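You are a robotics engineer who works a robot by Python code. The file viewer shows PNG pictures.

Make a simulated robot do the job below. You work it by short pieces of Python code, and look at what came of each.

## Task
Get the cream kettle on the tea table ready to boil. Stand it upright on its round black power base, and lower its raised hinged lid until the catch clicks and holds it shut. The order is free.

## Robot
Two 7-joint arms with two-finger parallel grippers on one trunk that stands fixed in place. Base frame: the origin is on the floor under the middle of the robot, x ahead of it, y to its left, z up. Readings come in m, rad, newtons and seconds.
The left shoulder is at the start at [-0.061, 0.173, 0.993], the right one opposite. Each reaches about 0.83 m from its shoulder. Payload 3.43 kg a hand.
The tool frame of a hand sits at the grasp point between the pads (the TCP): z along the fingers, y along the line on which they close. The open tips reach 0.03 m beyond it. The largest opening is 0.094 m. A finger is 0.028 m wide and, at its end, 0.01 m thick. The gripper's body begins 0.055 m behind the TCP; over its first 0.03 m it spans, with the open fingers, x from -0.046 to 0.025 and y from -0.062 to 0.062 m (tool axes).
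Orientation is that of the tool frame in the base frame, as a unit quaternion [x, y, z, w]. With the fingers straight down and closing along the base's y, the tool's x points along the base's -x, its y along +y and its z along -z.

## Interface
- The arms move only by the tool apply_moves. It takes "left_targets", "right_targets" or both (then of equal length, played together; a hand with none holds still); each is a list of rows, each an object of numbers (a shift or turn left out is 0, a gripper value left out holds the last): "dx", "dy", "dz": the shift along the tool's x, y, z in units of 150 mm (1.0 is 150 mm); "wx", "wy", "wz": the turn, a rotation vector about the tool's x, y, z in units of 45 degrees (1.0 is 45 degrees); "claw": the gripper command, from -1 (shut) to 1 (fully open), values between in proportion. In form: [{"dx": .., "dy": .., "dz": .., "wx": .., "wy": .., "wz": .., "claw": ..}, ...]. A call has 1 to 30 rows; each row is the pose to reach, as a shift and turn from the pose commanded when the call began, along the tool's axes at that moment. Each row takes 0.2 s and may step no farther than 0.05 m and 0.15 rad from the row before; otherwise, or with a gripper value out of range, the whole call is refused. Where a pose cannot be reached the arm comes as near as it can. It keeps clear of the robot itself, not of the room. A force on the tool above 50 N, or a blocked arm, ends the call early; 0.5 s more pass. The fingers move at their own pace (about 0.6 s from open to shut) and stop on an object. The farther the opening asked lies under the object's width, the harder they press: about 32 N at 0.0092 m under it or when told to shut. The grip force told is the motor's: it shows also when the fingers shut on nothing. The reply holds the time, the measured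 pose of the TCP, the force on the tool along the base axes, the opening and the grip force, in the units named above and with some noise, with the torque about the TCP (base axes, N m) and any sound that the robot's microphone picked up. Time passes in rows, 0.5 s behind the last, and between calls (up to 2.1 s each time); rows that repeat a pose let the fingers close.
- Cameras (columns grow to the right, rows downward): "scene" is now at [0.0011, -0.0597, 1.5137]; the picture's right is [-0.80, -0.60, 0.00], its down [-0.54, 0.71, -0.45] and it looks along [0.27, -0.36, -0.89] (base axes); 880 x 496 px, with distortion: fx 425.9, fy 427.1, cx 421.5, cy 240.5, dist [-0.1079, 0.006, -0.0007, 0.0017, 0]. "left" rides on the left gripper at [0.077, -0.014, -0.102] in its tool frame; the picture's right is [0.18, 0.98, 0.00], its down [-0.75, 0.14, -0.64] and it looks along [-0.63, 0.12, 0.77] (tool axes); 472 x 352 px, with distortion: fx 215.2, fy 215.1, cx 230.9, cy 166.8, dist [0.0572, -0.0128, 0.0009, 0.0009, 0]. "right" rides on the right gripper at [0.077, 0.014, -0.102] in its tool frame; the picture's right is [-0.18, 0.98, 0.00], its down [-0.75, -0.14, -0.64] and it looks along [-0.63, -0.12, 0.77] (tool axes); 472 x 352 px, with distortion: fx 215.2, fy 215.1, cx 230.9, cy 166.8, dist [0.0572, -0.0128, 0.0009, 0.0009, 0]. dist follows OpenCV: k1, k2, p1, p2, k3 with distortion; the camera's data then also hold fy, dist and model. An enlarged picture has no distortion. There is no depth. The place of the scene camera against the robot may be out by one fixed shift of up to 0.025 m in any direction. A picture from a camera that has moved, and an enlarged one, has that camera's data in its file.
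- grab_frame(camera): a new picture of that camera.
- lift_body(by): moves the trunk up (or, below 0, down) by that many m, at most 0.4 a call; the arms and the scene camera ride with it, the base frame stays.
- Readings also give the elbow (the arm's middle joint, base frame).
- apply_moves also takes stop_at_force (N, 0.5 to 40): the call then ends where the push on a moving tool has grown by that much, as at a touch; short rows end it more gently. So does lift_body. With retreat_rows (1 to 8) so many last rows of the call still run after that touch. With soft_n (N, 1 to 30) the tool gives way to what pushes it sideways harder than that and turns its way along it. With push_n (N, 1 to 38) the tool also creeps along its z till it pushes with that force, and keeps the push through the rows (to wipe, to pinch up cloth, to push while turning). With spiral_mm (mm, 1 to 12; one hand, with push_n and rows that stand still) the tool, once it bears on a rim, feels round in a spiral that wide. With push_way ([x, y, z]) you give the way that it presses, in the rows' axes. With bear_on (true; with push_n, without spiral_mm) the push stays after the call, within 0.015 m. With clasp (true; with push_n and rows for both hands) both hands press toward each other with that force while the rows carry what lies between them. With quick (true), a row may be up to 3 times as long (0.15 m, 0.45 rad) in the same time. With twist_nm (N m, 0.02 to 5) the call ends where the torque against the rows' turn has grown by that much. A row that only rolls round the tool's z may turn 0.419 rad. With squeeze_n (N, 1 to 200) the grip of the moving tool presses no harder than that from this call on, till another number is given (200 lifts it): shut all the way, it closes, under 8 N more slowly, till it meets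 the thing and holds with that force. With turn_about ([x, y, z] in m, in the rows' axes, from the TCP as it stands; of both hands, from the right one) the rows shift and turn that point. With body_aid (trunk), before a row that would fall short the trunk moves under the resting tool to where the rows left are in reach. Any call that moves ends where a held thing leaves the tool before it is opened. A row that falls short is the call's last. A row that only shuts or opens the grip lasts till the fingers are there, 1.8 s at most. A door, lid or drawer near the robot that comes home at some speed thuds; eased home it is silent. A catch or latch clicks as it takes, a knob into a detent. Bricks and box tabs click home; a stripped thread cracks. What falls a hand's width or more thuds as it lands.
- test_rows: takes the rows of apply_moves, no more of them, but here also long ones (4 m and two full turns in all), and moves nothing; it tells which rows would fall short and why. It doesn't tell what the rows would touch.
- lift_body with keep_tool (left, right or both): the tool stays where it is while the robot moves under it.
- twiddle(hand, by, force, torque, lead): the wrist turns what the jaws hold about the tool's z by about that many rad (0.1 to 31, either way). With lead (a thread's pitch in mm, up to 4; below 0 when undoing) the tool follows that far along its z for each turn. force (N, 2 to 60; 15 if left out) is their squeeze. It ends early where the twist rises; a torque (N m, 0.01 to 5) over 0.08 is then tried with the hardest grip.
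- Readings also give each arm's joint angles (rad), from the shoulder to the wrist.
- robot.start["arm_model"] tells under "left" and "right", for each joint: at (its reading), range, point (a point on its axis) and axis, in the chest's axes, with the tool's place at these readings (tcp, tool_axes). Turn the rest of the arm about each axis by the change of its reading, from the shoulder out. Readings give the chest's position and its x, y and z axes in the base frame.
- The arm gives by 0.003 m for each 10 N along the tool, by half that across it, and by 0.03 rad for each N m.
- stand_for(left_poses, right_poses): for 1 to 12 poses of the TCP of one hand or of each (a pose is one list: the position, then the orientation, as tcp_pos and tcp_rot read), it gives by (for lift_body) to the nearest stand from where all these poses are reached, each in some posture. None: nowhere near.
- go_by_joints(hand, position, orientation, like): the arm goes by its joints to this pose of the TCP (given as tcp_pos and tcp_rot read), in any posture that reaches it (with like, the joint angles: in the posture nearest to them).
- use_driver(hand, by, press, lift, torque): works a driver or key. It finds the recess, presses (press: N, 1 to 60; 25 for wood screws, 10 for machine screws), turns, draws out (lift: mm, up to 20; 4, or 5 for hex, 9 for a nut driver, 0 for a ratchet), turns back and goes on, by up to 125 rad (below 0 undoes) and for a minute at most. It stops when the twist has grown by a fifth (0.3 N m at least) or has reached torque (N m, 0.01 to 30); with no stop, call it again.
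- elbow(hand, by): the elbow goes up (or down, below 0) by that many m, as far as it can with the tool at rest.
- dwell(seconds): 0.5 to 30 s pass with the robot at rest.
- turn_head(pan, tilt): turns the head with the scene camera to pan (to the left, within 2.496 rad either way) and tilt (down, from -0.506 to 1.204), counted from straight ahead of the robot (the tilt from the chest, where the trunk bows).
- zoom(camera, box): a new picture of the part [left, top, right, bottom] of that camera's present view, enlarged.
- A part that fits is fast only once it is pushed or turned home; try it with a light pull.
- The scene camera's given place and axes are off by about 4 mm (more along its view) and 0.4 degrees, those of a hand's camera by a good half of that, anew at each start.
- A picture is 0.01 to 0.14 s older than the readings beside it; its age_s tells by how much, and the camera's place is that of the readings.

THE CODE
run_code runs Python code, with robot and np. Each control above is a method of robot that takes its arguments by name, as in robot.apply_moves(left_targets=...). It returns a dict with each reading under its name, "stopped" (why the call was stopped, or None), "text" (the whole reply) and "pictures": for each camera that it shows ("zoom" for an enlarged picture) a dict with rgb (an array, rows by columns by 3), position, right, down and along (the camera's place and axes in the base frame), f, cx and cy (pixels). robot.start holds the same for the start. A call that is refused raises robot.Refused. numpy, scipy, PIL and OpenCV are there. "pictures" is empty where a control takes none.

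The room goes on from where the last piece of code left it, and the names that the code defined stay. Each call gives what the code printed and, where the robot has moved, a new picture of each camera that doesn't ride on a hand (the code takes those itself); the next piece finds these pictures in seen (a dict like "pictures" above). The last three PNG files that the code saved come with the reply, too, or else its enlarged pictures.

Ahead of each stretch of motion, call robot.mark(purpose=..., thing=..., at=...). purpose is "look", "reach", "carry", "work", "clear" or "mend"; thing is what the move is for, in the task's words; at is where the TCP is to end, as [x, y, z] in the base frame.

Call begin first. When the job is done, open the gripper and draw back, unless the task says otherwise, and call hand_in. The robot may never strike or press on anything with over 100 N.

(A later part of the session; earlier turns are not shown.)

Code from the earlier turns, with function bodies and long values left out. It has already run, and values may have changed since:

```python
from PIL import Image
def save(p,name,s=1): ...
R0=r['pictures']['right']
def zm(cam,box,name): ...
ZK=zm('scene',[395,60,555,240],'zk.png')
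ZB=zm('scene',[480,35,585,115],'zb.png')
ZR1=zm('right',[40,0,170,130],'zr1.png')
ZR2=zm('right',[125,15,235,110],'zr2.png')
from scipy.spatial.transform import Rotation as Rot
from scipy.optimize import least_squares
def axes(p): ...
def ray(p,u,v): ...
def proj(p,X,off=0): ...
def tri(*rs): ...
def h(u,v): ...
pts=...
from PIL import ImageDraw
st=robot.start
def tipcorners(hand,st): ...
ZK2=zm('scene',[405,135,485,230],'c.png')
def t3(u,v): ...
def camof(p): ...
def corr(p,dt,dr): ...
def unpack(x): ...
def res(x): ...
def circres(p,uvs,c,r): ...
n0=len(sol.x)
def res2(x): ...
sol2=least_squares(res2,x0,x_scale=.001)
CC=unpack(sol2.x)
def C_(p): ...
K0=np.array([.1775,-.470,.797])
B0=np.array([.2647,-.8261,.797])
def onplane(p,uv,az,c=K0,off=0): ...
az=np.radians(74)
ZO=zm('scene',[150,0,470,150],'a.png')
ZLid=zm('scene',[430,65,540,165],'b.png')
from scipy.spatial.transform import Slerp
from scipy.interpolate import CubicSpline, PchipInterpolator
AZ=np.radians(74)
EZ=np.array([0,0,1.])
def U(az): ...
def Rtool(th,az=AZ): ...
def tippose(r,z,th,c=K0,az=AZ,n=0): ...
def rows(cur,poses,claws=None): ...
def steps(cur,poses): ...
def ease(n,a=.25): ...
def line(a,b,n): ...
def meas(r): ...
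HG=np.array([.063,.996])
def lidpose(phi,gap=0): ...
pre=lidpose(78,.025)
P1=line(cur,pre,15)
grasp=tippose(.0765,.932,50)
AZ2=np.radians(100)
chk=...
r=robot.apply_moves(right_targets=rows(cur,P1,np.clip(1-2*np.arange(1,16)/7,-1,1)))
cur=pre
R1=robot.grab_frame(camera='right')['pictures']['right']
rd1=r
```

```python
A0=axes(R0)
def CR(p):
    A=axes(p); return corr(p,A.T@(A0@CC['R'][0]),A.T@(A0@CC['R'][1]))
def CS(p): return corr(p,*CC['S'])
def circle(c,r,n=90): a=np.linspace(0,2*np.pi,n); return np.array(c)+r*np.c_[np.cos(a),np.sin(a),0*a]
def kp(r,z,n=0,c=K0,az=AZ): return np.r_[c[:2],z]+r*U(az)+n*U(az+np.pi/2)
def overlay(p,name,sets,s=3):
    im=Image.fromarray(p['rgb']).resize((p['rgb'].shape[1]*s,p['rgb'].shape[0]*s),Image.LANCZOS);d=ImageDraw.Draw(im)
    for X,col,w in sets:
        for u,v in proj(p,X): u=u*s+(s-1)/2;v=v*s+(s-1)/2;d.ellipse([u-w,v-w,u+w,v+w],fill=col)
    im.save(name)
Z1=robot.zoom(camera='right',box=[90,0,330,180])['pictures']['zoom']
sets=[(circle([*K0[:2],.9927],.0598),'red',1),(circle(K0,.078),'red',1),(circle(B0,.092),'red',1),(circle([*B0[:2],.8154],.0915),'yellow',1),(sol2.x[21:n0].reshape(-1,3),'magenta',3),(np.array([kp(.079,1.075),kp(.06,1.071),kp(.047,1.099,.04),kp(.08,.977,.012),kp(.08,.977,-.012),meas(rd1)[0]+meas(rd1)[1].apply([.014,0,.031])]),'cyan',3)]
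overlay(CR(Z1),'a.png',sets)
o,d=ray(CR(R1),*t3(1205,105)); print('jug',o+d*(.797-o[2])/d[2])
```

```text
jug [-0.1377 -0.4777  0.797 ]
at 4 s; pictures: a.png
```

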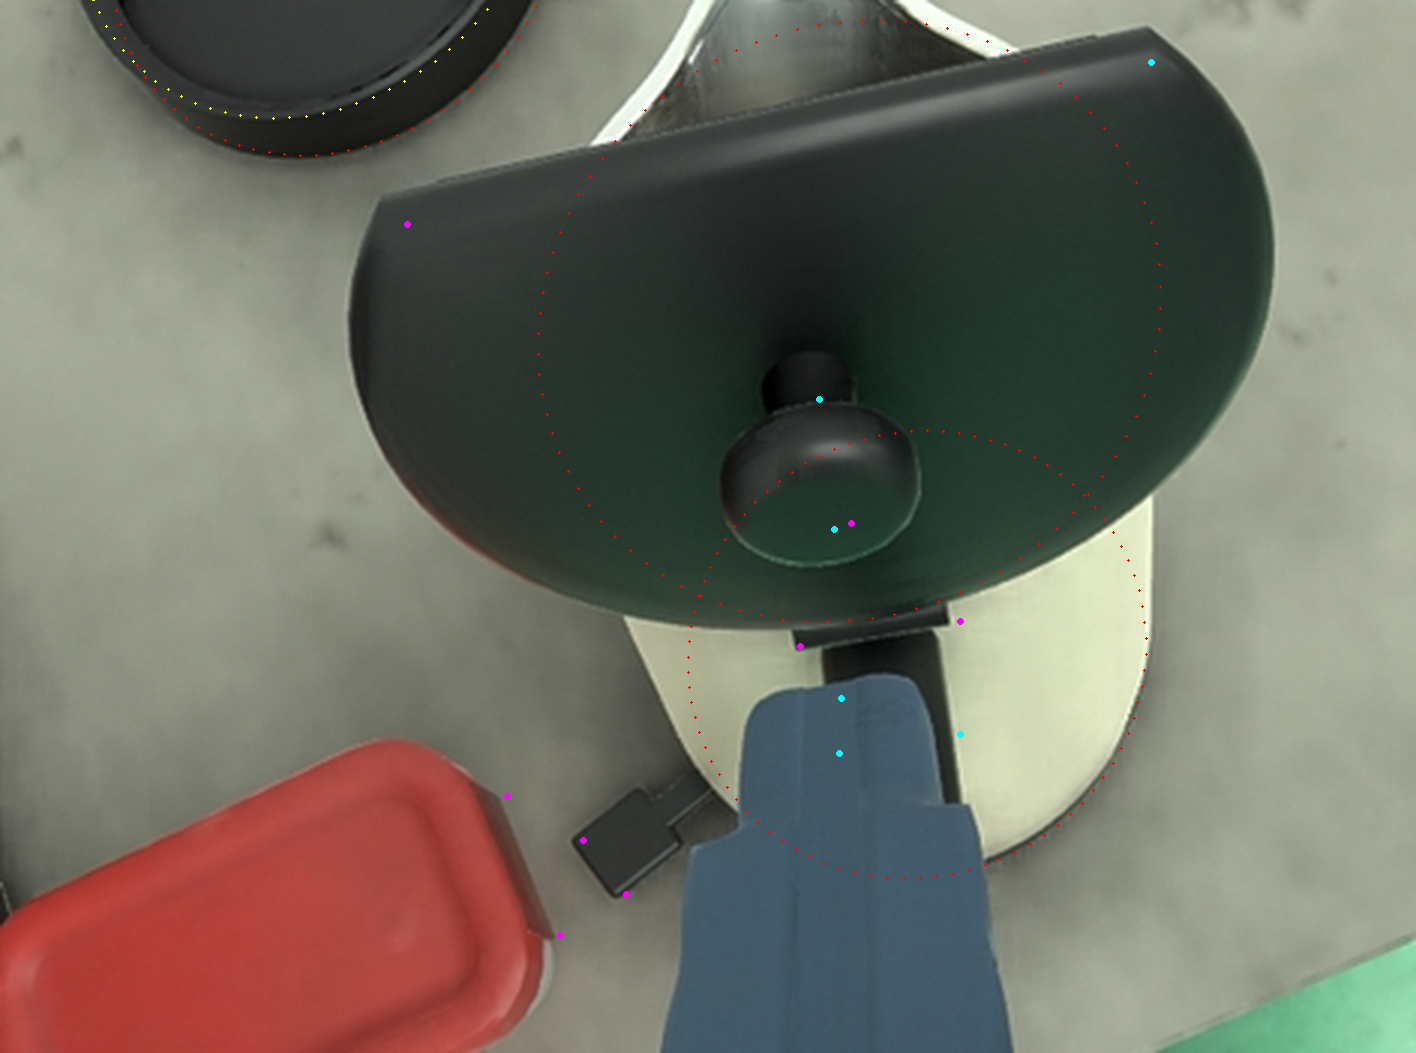

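```python
p0_,R0_=meas(st)
def CRr(p,rd,cc=None):
    cc=cc or CC['R']; q0=corr(R0,*cc); P,R=meas(rd); D=R*R0_.inv(); q=dict(p)
    q['position']=P+D.apply(q0['position']-p0_)
    for k in('right','down','along'): q[k]=D.apply(q0[k])
    return q
print(CRr(Z1,rd1)['position'],CR(Z1)['position'],axes(CRr(Z1,rd1))-axes(CR(Z1)))
overlay(CRr(Z1,rd1),'a.png',sets)
```

```text
[ 0.2065 -0.3239  1.223 ] [ 0.2072 -0.3249  1.2258] [[ 0.0002  0.0003 -0.0004]
 [ 0.0004 -0.0002 -0.0002]
 [ 0.0003 -0.0003  0.0001]]
at 4 s; pictures: a.png
```

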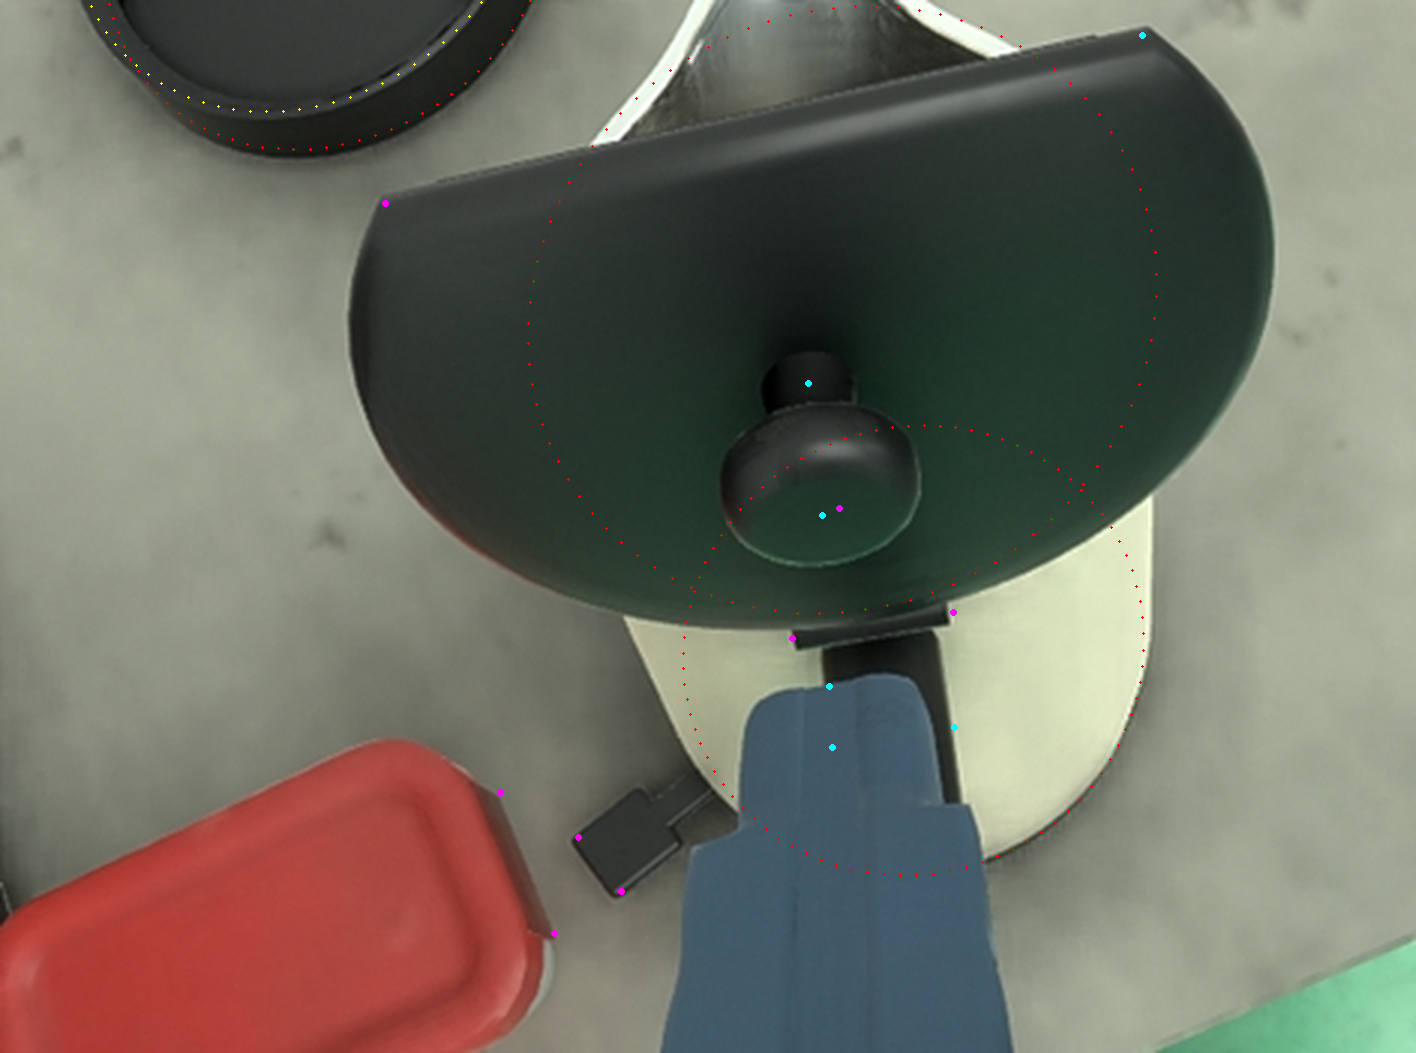

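```python
def brief(r):
    print('\n'.join(l for l in r['text'].split('\n') if not l.startswith(('left_','head','chest axes','trunk'))))
def arc(s):
    return lidpose(78,.025-s) if s<.025 else lidpose(78-np.degrees((s-.025)/.08))
P2=[arc(t*(.025+.08*np.radians(68))) for t in ease(14,.2)]
end=lidpose(0,-.006)
print(steps(cur,P2))
robot.mark(purpose='work',thing='hinged lid',at=lidpose(0)[0].tolist())
r=robot.apply_moves(right_targets=rows(cur,P2)); brief(r); cur=P2[-1]
if r['stopped'] is None and np.linalg.norm(r['right_ft_force'])<6:
    P3=[lidpose(7),lidpose(4),lidpose(2),lidpose(0),lidpose(0,-.0015),lidpose(0,-.003),lidpose(0,-.0045),end]
    r=robot.apply_moves(right_targets=rows(cur,P3),stop_at_force=12); brief(r); cur=end if r['stopped'] is None else meas(r)
print(lidpose(0)[0])
R2=robot.grab_frame(camera='right')['pictures']['right']; save(R2,'r.png',3); rd2=r
```

```text
(np.float64(0.013340172286482451), 0.05148777099437315)
clock: 7.0
right_tcp_pos: [0.1793, -0.4664, 1.0703]
right_tcp_rot: [-0.593, 0.789, -0.098, -0.129]
right_ft_force: [-0.6, 0.1, -0.2]
right_wrist_torque: [-0.01, -0.03, 0.0]
right_finger_gap: 0.0002
right_finger_force: 25.1
right_joint angles: [0.45, -0.279, -0.017, 1.808, -0.585, 1.272, -1.667]
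right_elbow: [-0.0634, -0.2617, 1.304]
right joints allow a turn about the tool's z of: [5.585, -1.396]
chest position: [-0.0914, 0.0001, 0.9977]
heard: click
clock: 8.9
right_tcp_pos: [0.1755, -0.477, 1.0594]
right_tcp_rot: [-0.596, 0.792, -0.081, -0.103]
right_ft_force: [0.1, -0.1, 8.6]
right_wrist_torque: [0.03, -0.02, 0.02]
right_finger_gap: 0.0002
right_finger_force: 25.4
right_joint angles: [0.454, -0.257, -0.087, 1.791, -0.515, 1.237, -1.747]
right_elbow: [-0.0597, -0.2664, 1.307]
right joints allow a turn about the tool's z of: [5.585, -1.396]
chest position: [-0.0914, 0.0005, 0.9978]
[ 0.1752 -0.4781  1.0606]
at 9 s; pictures: scene, r.png
```

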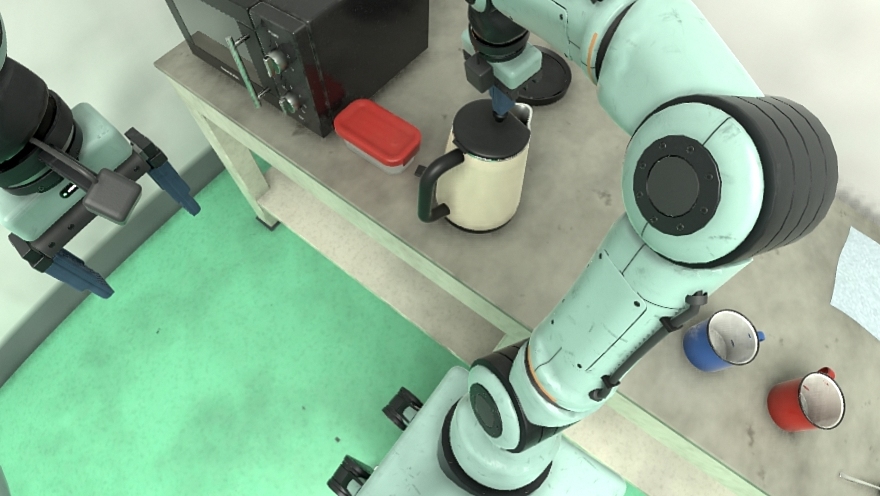

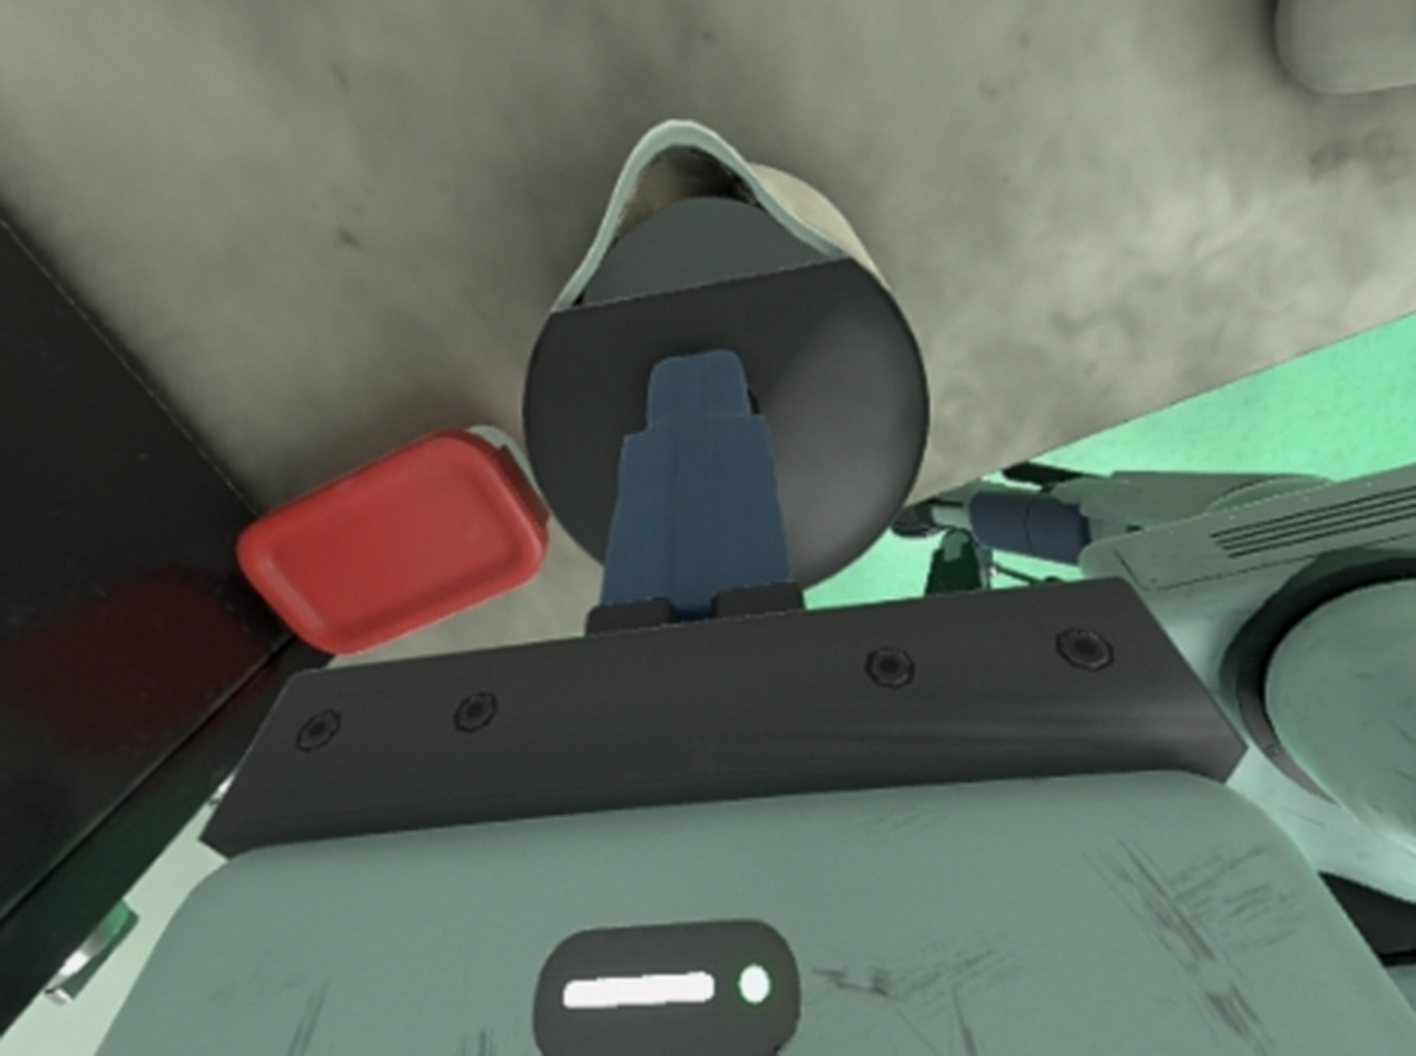

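```python
def spl(W,n,a=.25):
    W=np.array(W,float); s=np.r_[0,np.cumsum(np.linalg.norm(np.diff(W[:,:2],axis=0),axis=1))]; return CubicSpline(s/s[-1],W,bc_type='natural')(ease(n,a))
tip=cur[0]+cur[1].apply([0,0,.03]); r0=(tip-K0)@U(AZ); print(r0,tip)
W=spl([(r0,tip[2],75),(r0+.008,1.045,74),(.04,1.052,66),(.092,1.022,56),(.102,.965,50)],10); print(W)
P4=[tippose(*w) for w in W]; print(steps(cur,P4))
robot.mark(purpose='reach',thing='cream kettle',at=grasp[0].tolist())
r=robot.apply_moves(right_targets=rows(cur,P4,[-1,-.8,-.4,0,.2,.2,.2,.2,.2,.2])); brief(r); cur=P4[-1]; print(cur[0],cur[1].as_quat())
R3=robot.grab_frame(camera='right')['pictures']['right']; rd3=r
hl=np.array([(.061,.976),(.08,.977),(.095,.977),(.106,.975),(.1185,.965),(.1236,.95),(.1254,.917),(.127,.874)])
sets3=[(circle([*K0[:2],.9927],.0598),'red',1),(circle(K0,.078),'red',1),(circle(B0,.092),'red',1),(sol2.x[21:n0].reshape(-1,3)[:7],'magenta',3),(np.array([kp(a,b,s) for a,b in hl for s in(-.012,.012)]),'cyan',3)]
overlay(CRr(R3,rd3),'r.png',sets3)
```

```text
-0.016235987755982954 [ 0.173  -0.4856  1.0256]
[[-0.0148  1.0308 74.8481]
 [-0.0088  1.0443 74.078 ]
 [ 0.0109  1.0541 70.9463]
 [ 0.039   1.0522 66.1788]
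 [ 0.0654  1.0439 61.5327]
 [ 0.0857  1.03   57.5125]
 [ 0.0974  1.01   54.2827]
 [ 0.1013  0.9865 51.834 ]
 [ 0.1019  0.9704 50.4508]
 [ 0.102   0.965  50.    ]]
(np.float64(0.03054923202567758), 0.08320895544630248)
clock: 11.3
right_tcp_pos: [0.2122, -0.3539, 0.9863]
right_tcp_rot: [-0.565, 0.751, -0.207, -0.273]
right_ft_force: [0.3, -0.1, 0.0]
right_wrist_torque: [-0.04, 0.0, 0.01]
right_finger_gap: 0.056
right_finger_force: 0.0
right_joint angles: [0.429, -0.089, 0.463, 2.189, -1.007, 1.356, -0.791]
right_elbow: [-0.0063, -0.2698, 1.2978]
right joints allow a turn about the tool's z of: [3.84, -2.094]
chest position: [-0.0913, 0.0001, 0.9978]
[ 0.2109 -0.3534  0.988 ] [-0.5655  0.7505 -0.2058 -0.2731]
at 11 s; pictures: scene, r.png
```

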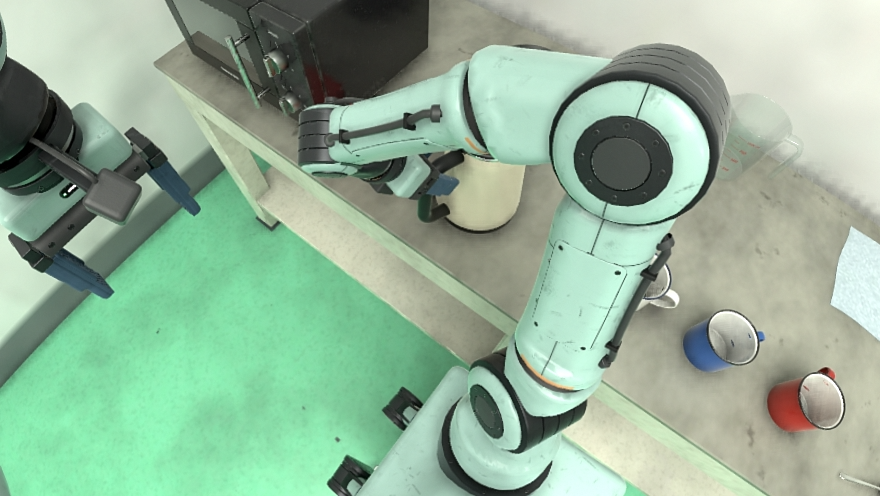

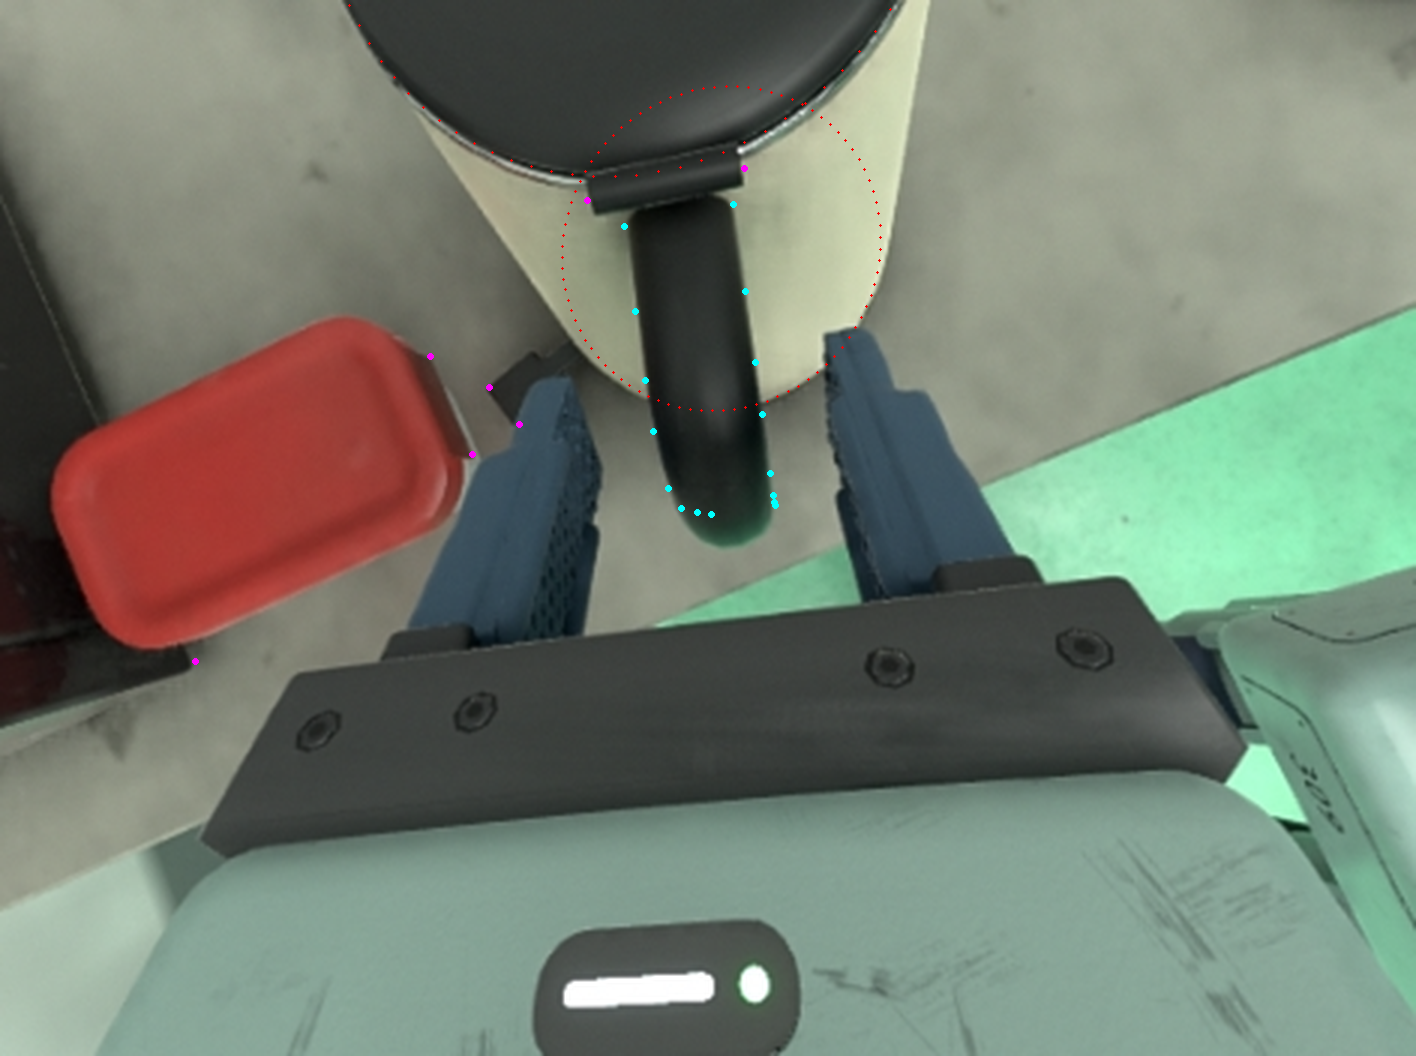

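```python
grasp=tippose(.0775,.9325,50,n=.0008)
P5=line(cur,grasp,4)+[grasp]*3
robot.mark(purpose='reach',thing='cream kettle',at=grasp[0].tolist())
r=robot.apply_moves(right_targets=rows(cur,P5,[.2,.2,.1,-.1,-1,-1,-1])); brief(r); cur=grasp; print(cur[0])
R4=robot.grab_frame(camera='right')['pictures']['right']; rd4=r
overlay(CRr(R4,rd4),'r.png',sets3)
Z4=robot.zoom(camera='right',box=[110,0,350,180])['pictures']['zoom']; save(Z4,'a.png',2)
S4=robot.zoom(camera='scene',box=[380,110,560,250])['pictures']['zoom']; overlay(CS(S4),'b.png',sets3[:3],2)
```

```text
clock: 13.3
right_tcp_pos: [0.2044, -0.3756, 0.9547]
right_tcp_rot: [-0.563, 0.752, -0.207, -0.273]
right_ft_force: [1.4, 1.0, 0.8]
right_mean force: [-0.08, -0.26, 0.28]
right_wrist_torque: [0.01, -0.04, -0.03]
right_finger_gap: 0.0283
right_finger_force: 32.6
right_joint angles: [0.475, -0.056, 0.405, 2.246, -1.087, 1.248, -0.747]
right_elbow: [0.0062, -0.276, 1.2942]
right joints allow a turn about the tool's z of: [3.665, -2.269]
chest position: [-0.0913, 0.0001, 0.9978]
[ 0.2034 -0.3767  0.9555]
at 13 s; pictures: scene, r.png, a.png, b.png
```

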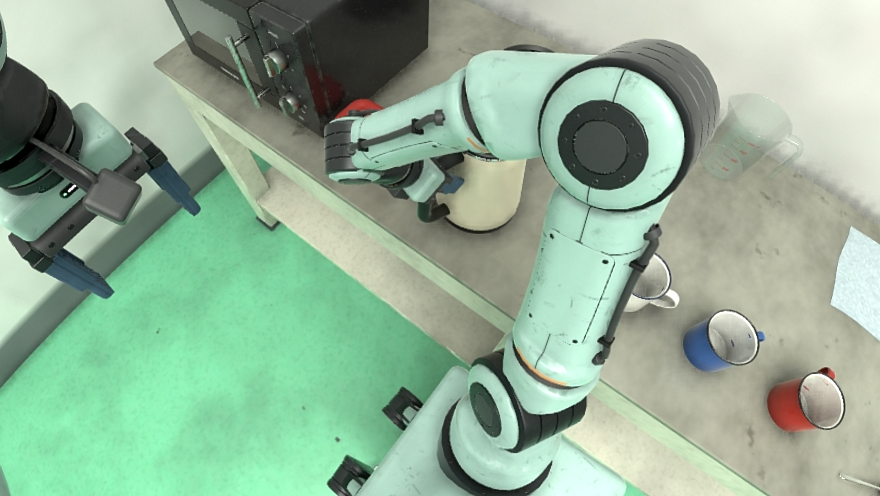

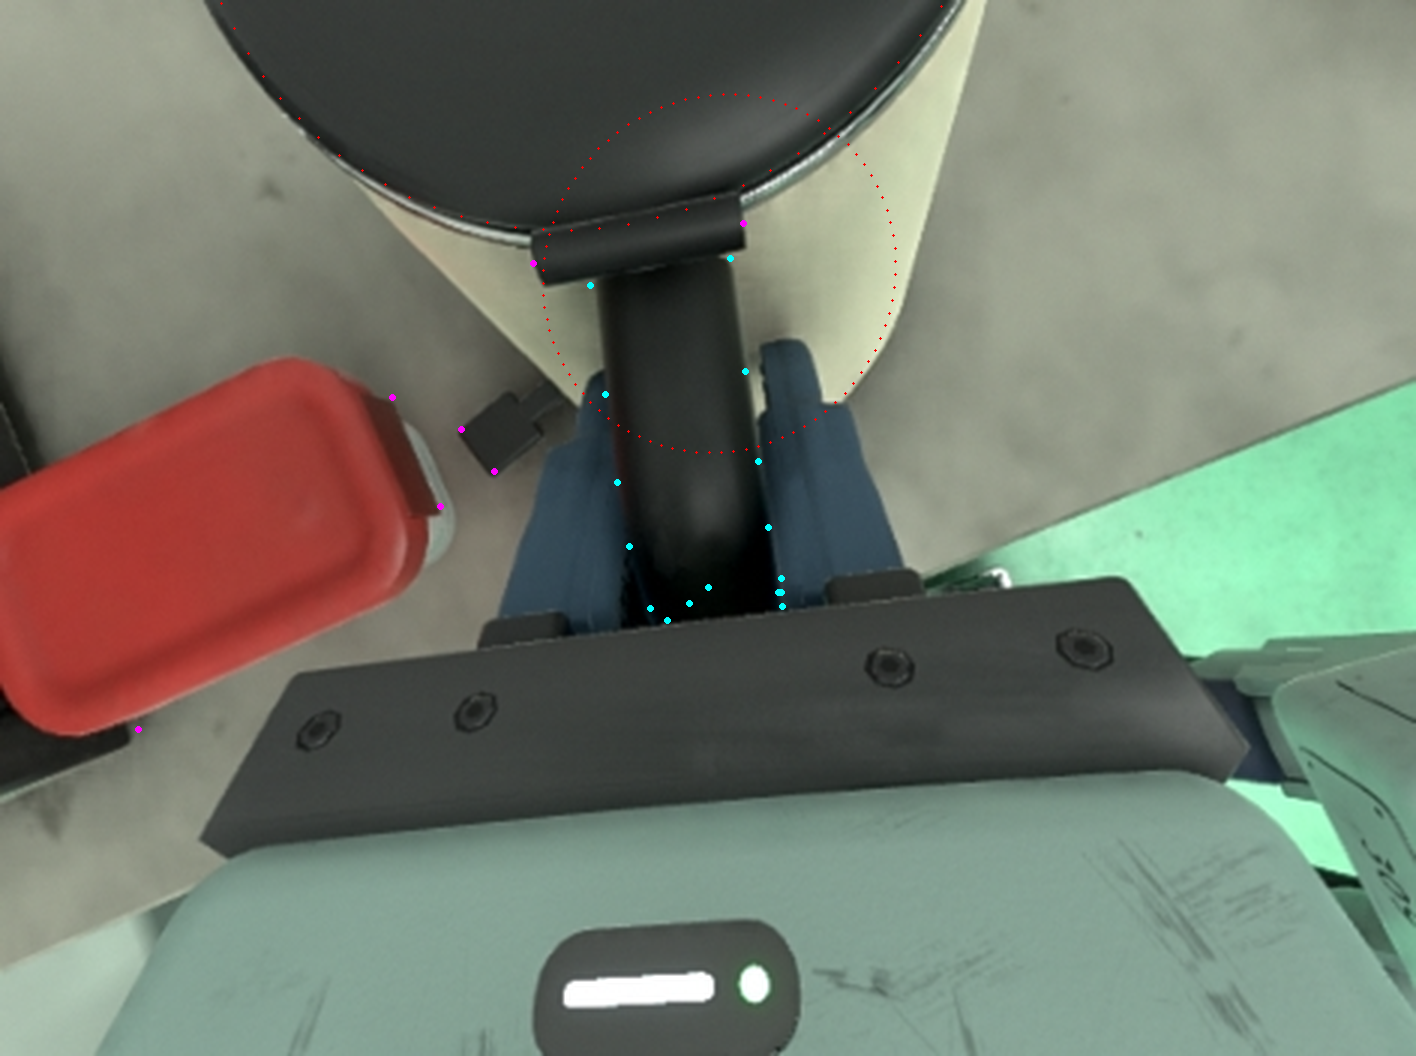

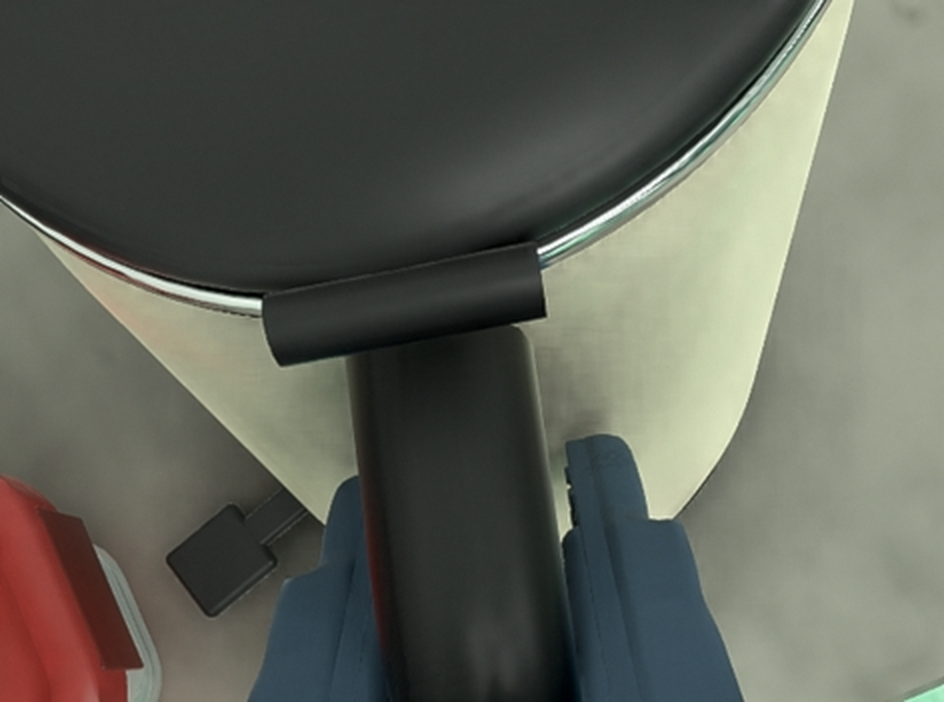

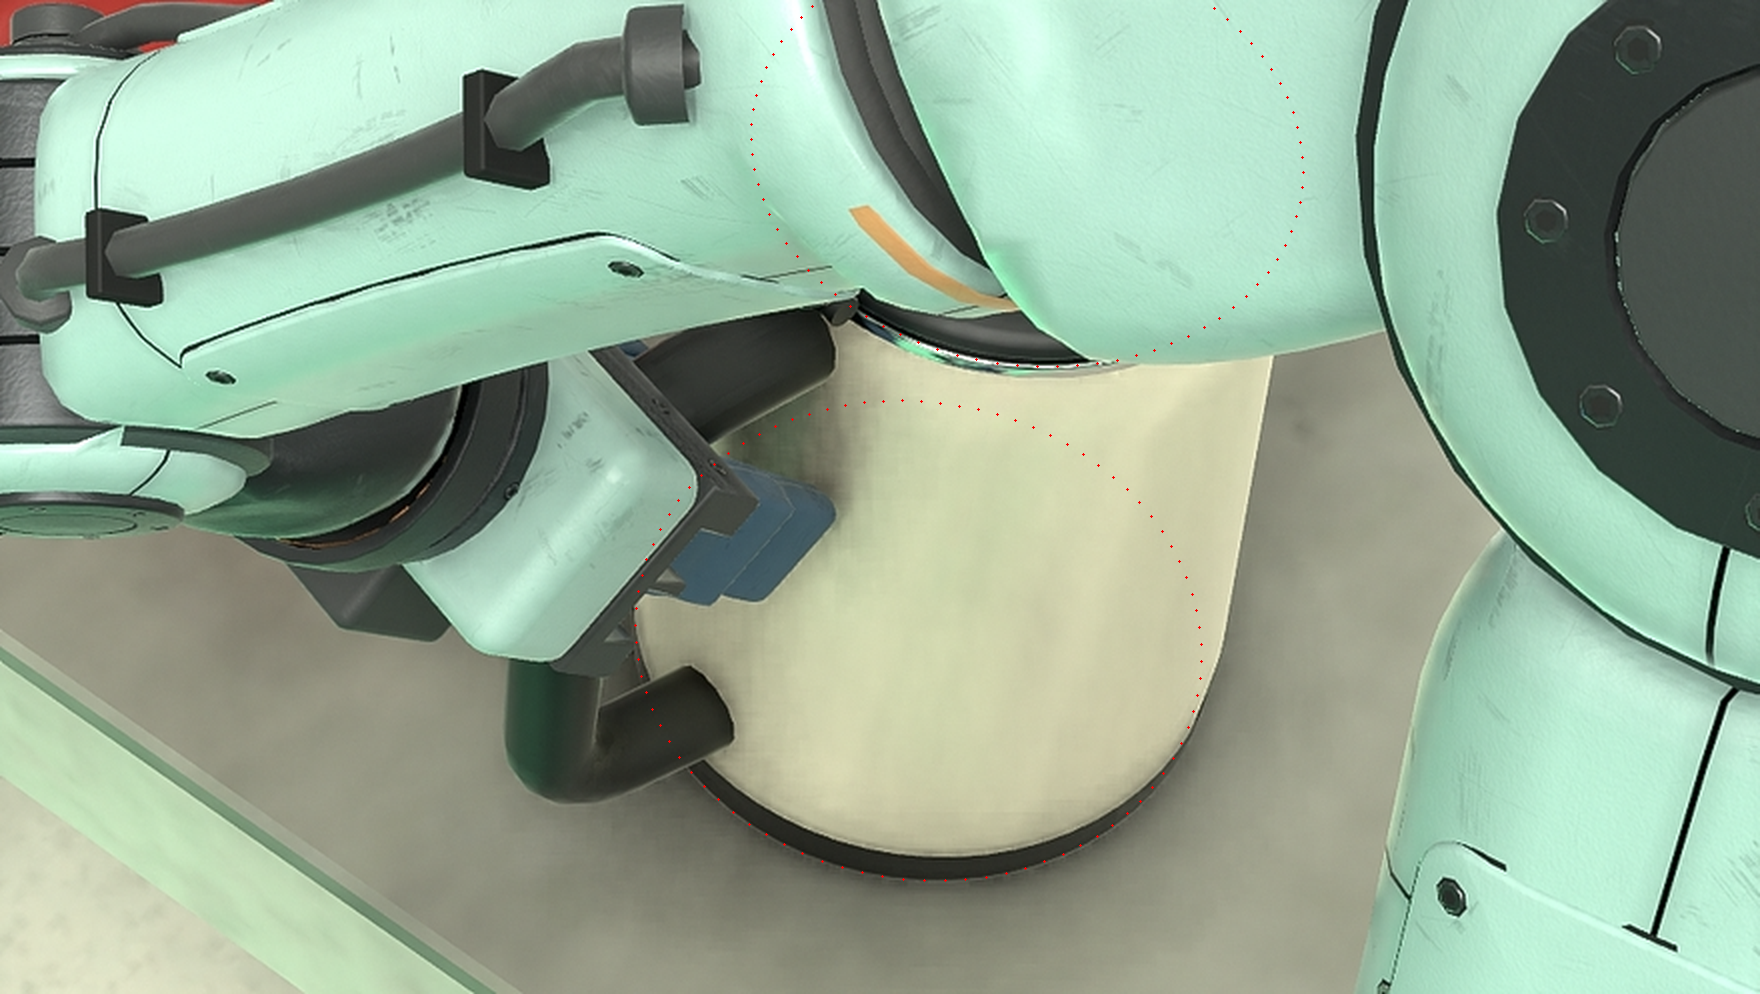

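```python
up=tippose(.0775,.9875,47.5,n=.0008)
P6=line(cur,up,6)
robot.mark(purpose='carry',thing='cream kettle',at=tippose(.0775,.942,48,B0,np.radians(90))[0].tolist())
r=robot.apply_moves(right_targets=rows(cur,P6)); brief(r); cur=up; print(cur[0],cur[1].as_quat())
R5=robot.grab_frame(camera='right')['pictures']['right']; rd5=r
def carried(X,rd):
    P,R=meas(rd);Pg,Rg=meas(rd4); return P+(R*Rg.inv()).apply(X-Pg)
Z5=robot.zoom(camera='right',box=[110,0,350,180])['pictures']['zoom']; save(Z5,'a.png',2)
S5=robot.zoom(camera='scene',box=[380,110,560,250])['pictures']['zoom']; overlay(CS(S5),'b.png',[(carried(s[0],r),s[1],s[2]) for s in sets3[:2]],2)
print(np.degrees((meas(r)[1]*meas(rd4)[1].inv()).as_rotvec()),carried(K0,r))
```

```text
clock: 15.3
right_tcp_pos: [0.2047, -0.3754, 1.0089]
right_tcp_rot: [-0.56, 0.747, -0.214, -0.286]
right_ft_force: [-0.1, 0.7, -14.3]
right_wrist_torque: [0.92, -0.24, -0.04]
right_finger_gap: 0.0283
right_finger_force: 32.2
right_joint angles: [0.442, -0.143, 0.421, 2.166, -1.021, 1.372, -0.88]
right_elbow: [-0.0223, -0.2673, 1.3001]
right joints allow a turn about the tool's z of: [3.84, -2.094]
chest position: [-0.0919, -0.0013, 0.998]
[ 0.2037 -0.3758  1.0096] [-0.5609  0.7443 -0.2181 -0.2895]
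[-1.6552  0.7543 -0.0253] [ 0.1757 -0.4743  0.8544]
at 15 s; pictures: scene, a.png, b.png
```

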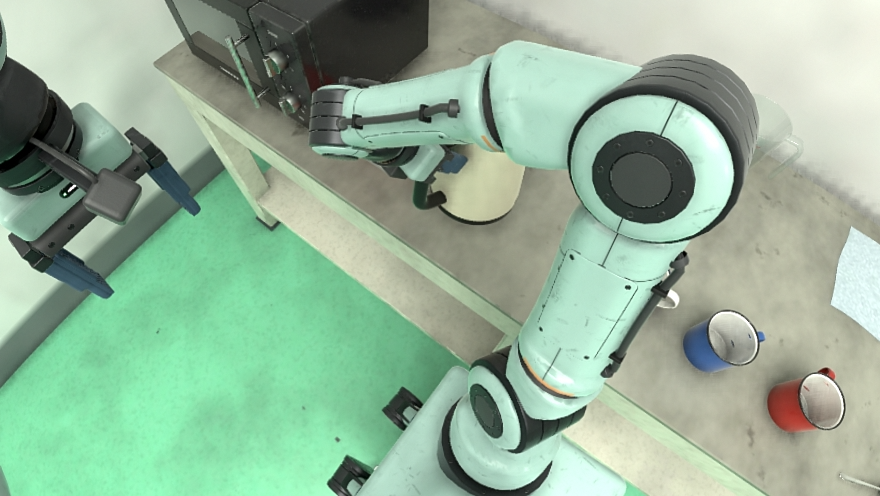

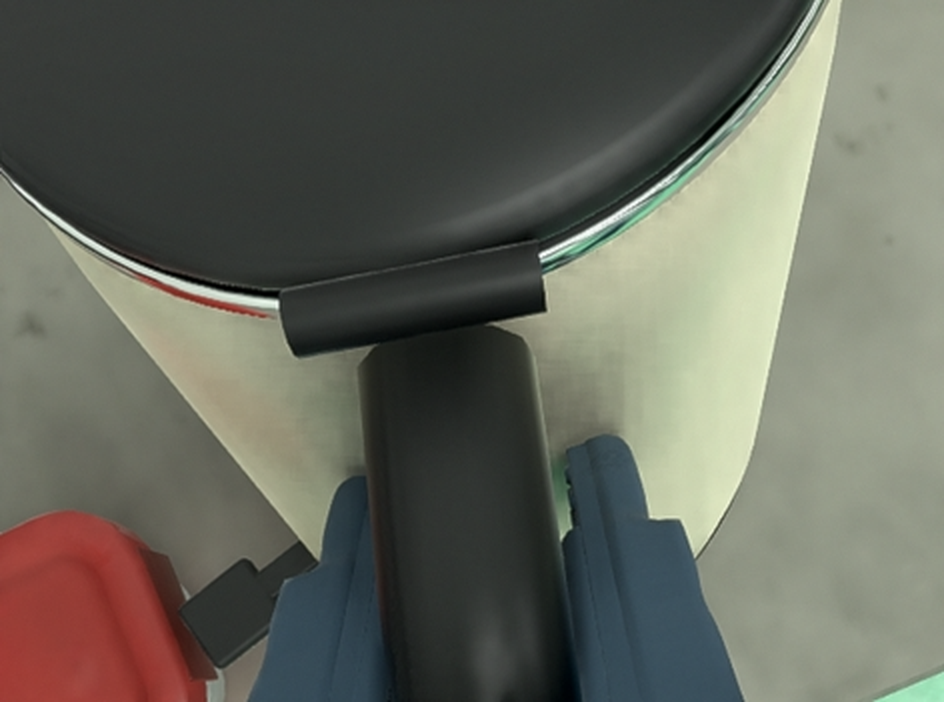

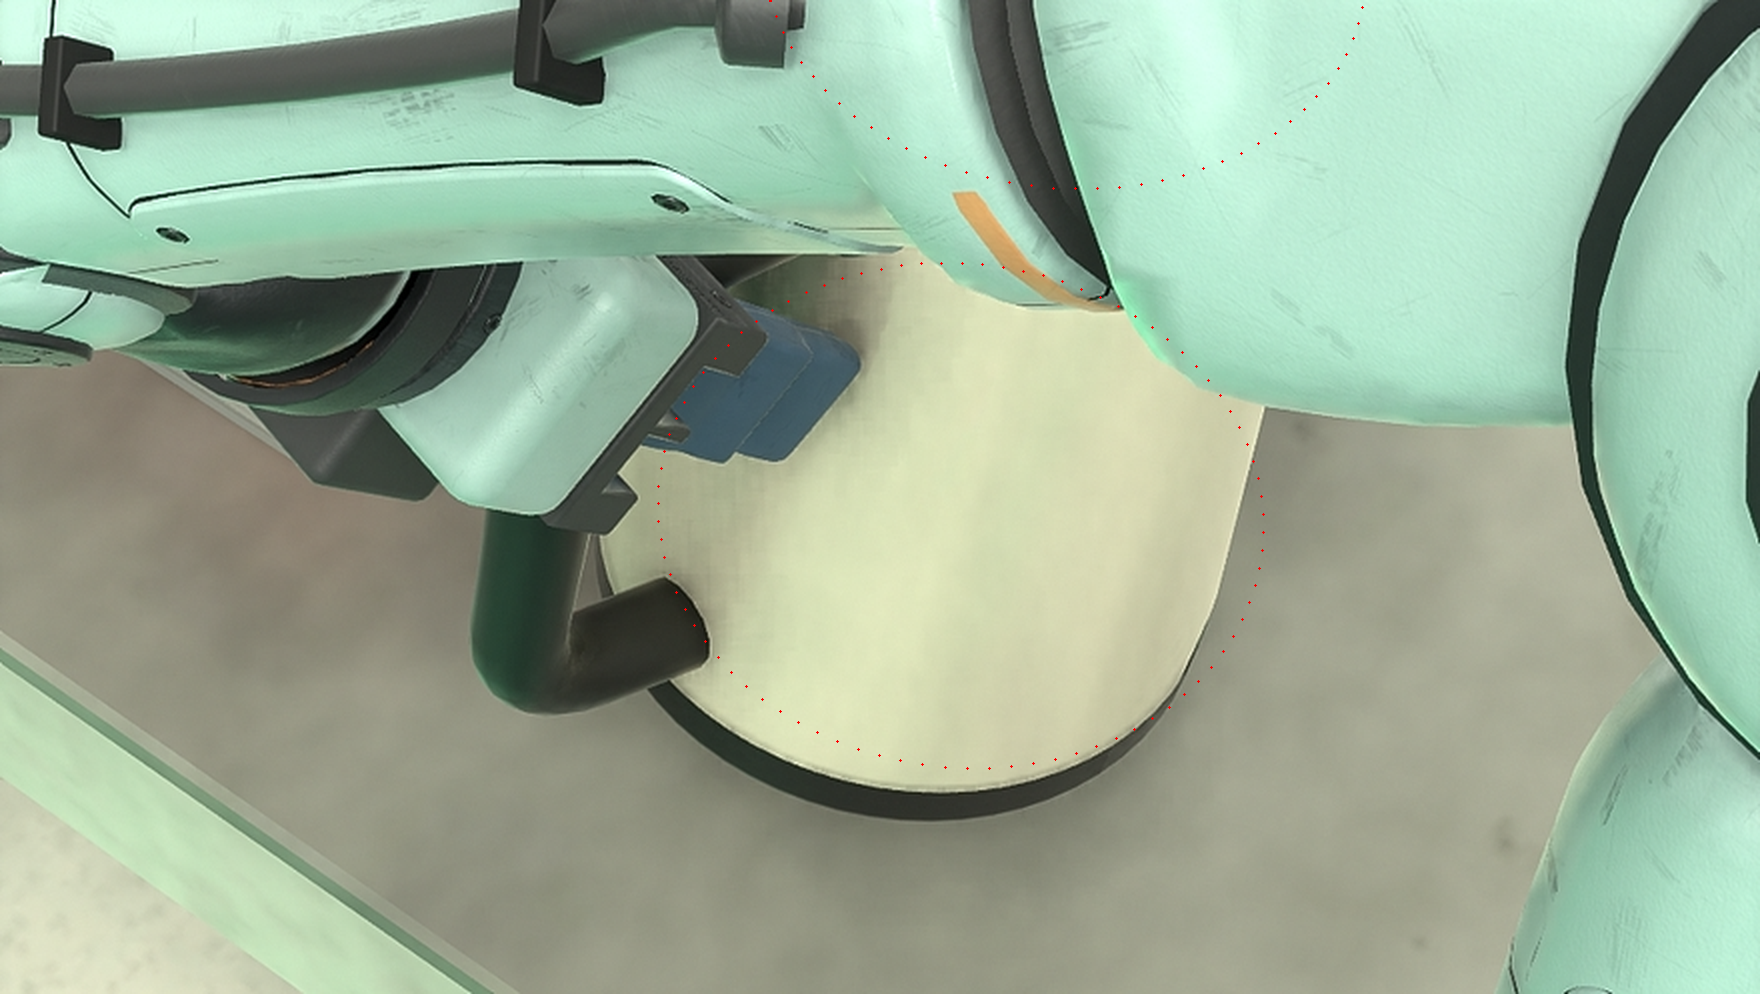

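```python
def atz(p,uv,z): o,d=ray(p,*uv); return o+d*(z-o[2])/d[2]
c4=CRr(Z4,rd4)
F=np.array([atz(c4,h(*q),z) for q,z in [((264,296),.998),((280,365),.996),((536,242),.998),((547,316),.996),((167,560),.8235),((210,616),.8235),((234,504),.8235)]])
HB=np.array([atz(CS(S4),h(*q),z) for q,z in[((694,667),.839),((733,736),.827)]])
G=kp(.111,.972)
def inhand(x,X): return G+x[:3]+Rot.from_rotvec(x[3:]).apply(X-G)
def fitpose(Z,rd,uv,S=None,suv=None,idx=slice(None)):
    c=CRr(Z,rd); uv=np.array([h(*q) for q in uv])
    def f(x):
        r=[(proj(c,carried(inhand(x,F[idx]),rd))-uv).ravel()]
        if S is not None: r.append((proj(CS(S),carried(inhand(x,HB),rd))-np.array([h(*q) for q in suv])).ravel()/3)
        return np.concatenate(r)
    s=least_squares(f,np.zeros(6),x_scale=.001); x=s.x; print('res',s.fun.round(1))
    Mx=np.array([U(AZ),U(AZ+np.pi/2),EZ]); print('in hand shift',Mx@x[:3],'rot',np.degrees(Mx@x[3:]))
    b=carried(inhand(x,K0),rd); t=carried(inhand(x,K0+EZ),rd)-b; print('bottom',b,'axis',t); return x
x5=fitpose(Z5,rd5,[(279,291),(296,357),(538,240),(547,309),(179,611),(220,667),(246,559)],S5,[(668,578),(708,657)])
overlay(CS(S5),'b.png',[(carried(inhand(x5,s[0]),rd5),s[1],s[2]) for s in sets3[:2]],2)
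```

```text
res [ 1.   0.4 -1.  -0.3 -0.3  0.1  0.4 -0.1  0.1  0.5 -0.5  0.1  0.5 -0.5
  0.2  0.   0.1 -0.4]
in hand shift [-0.0002  0.0003  0.    ] rot [-0.2469 -6.1682  0.2713]
bottom [ 0.1817 -0.4564  0.8429] axis [-0.0204 -0.0734  0.9971]
at 15 s; pictures: b.png
```

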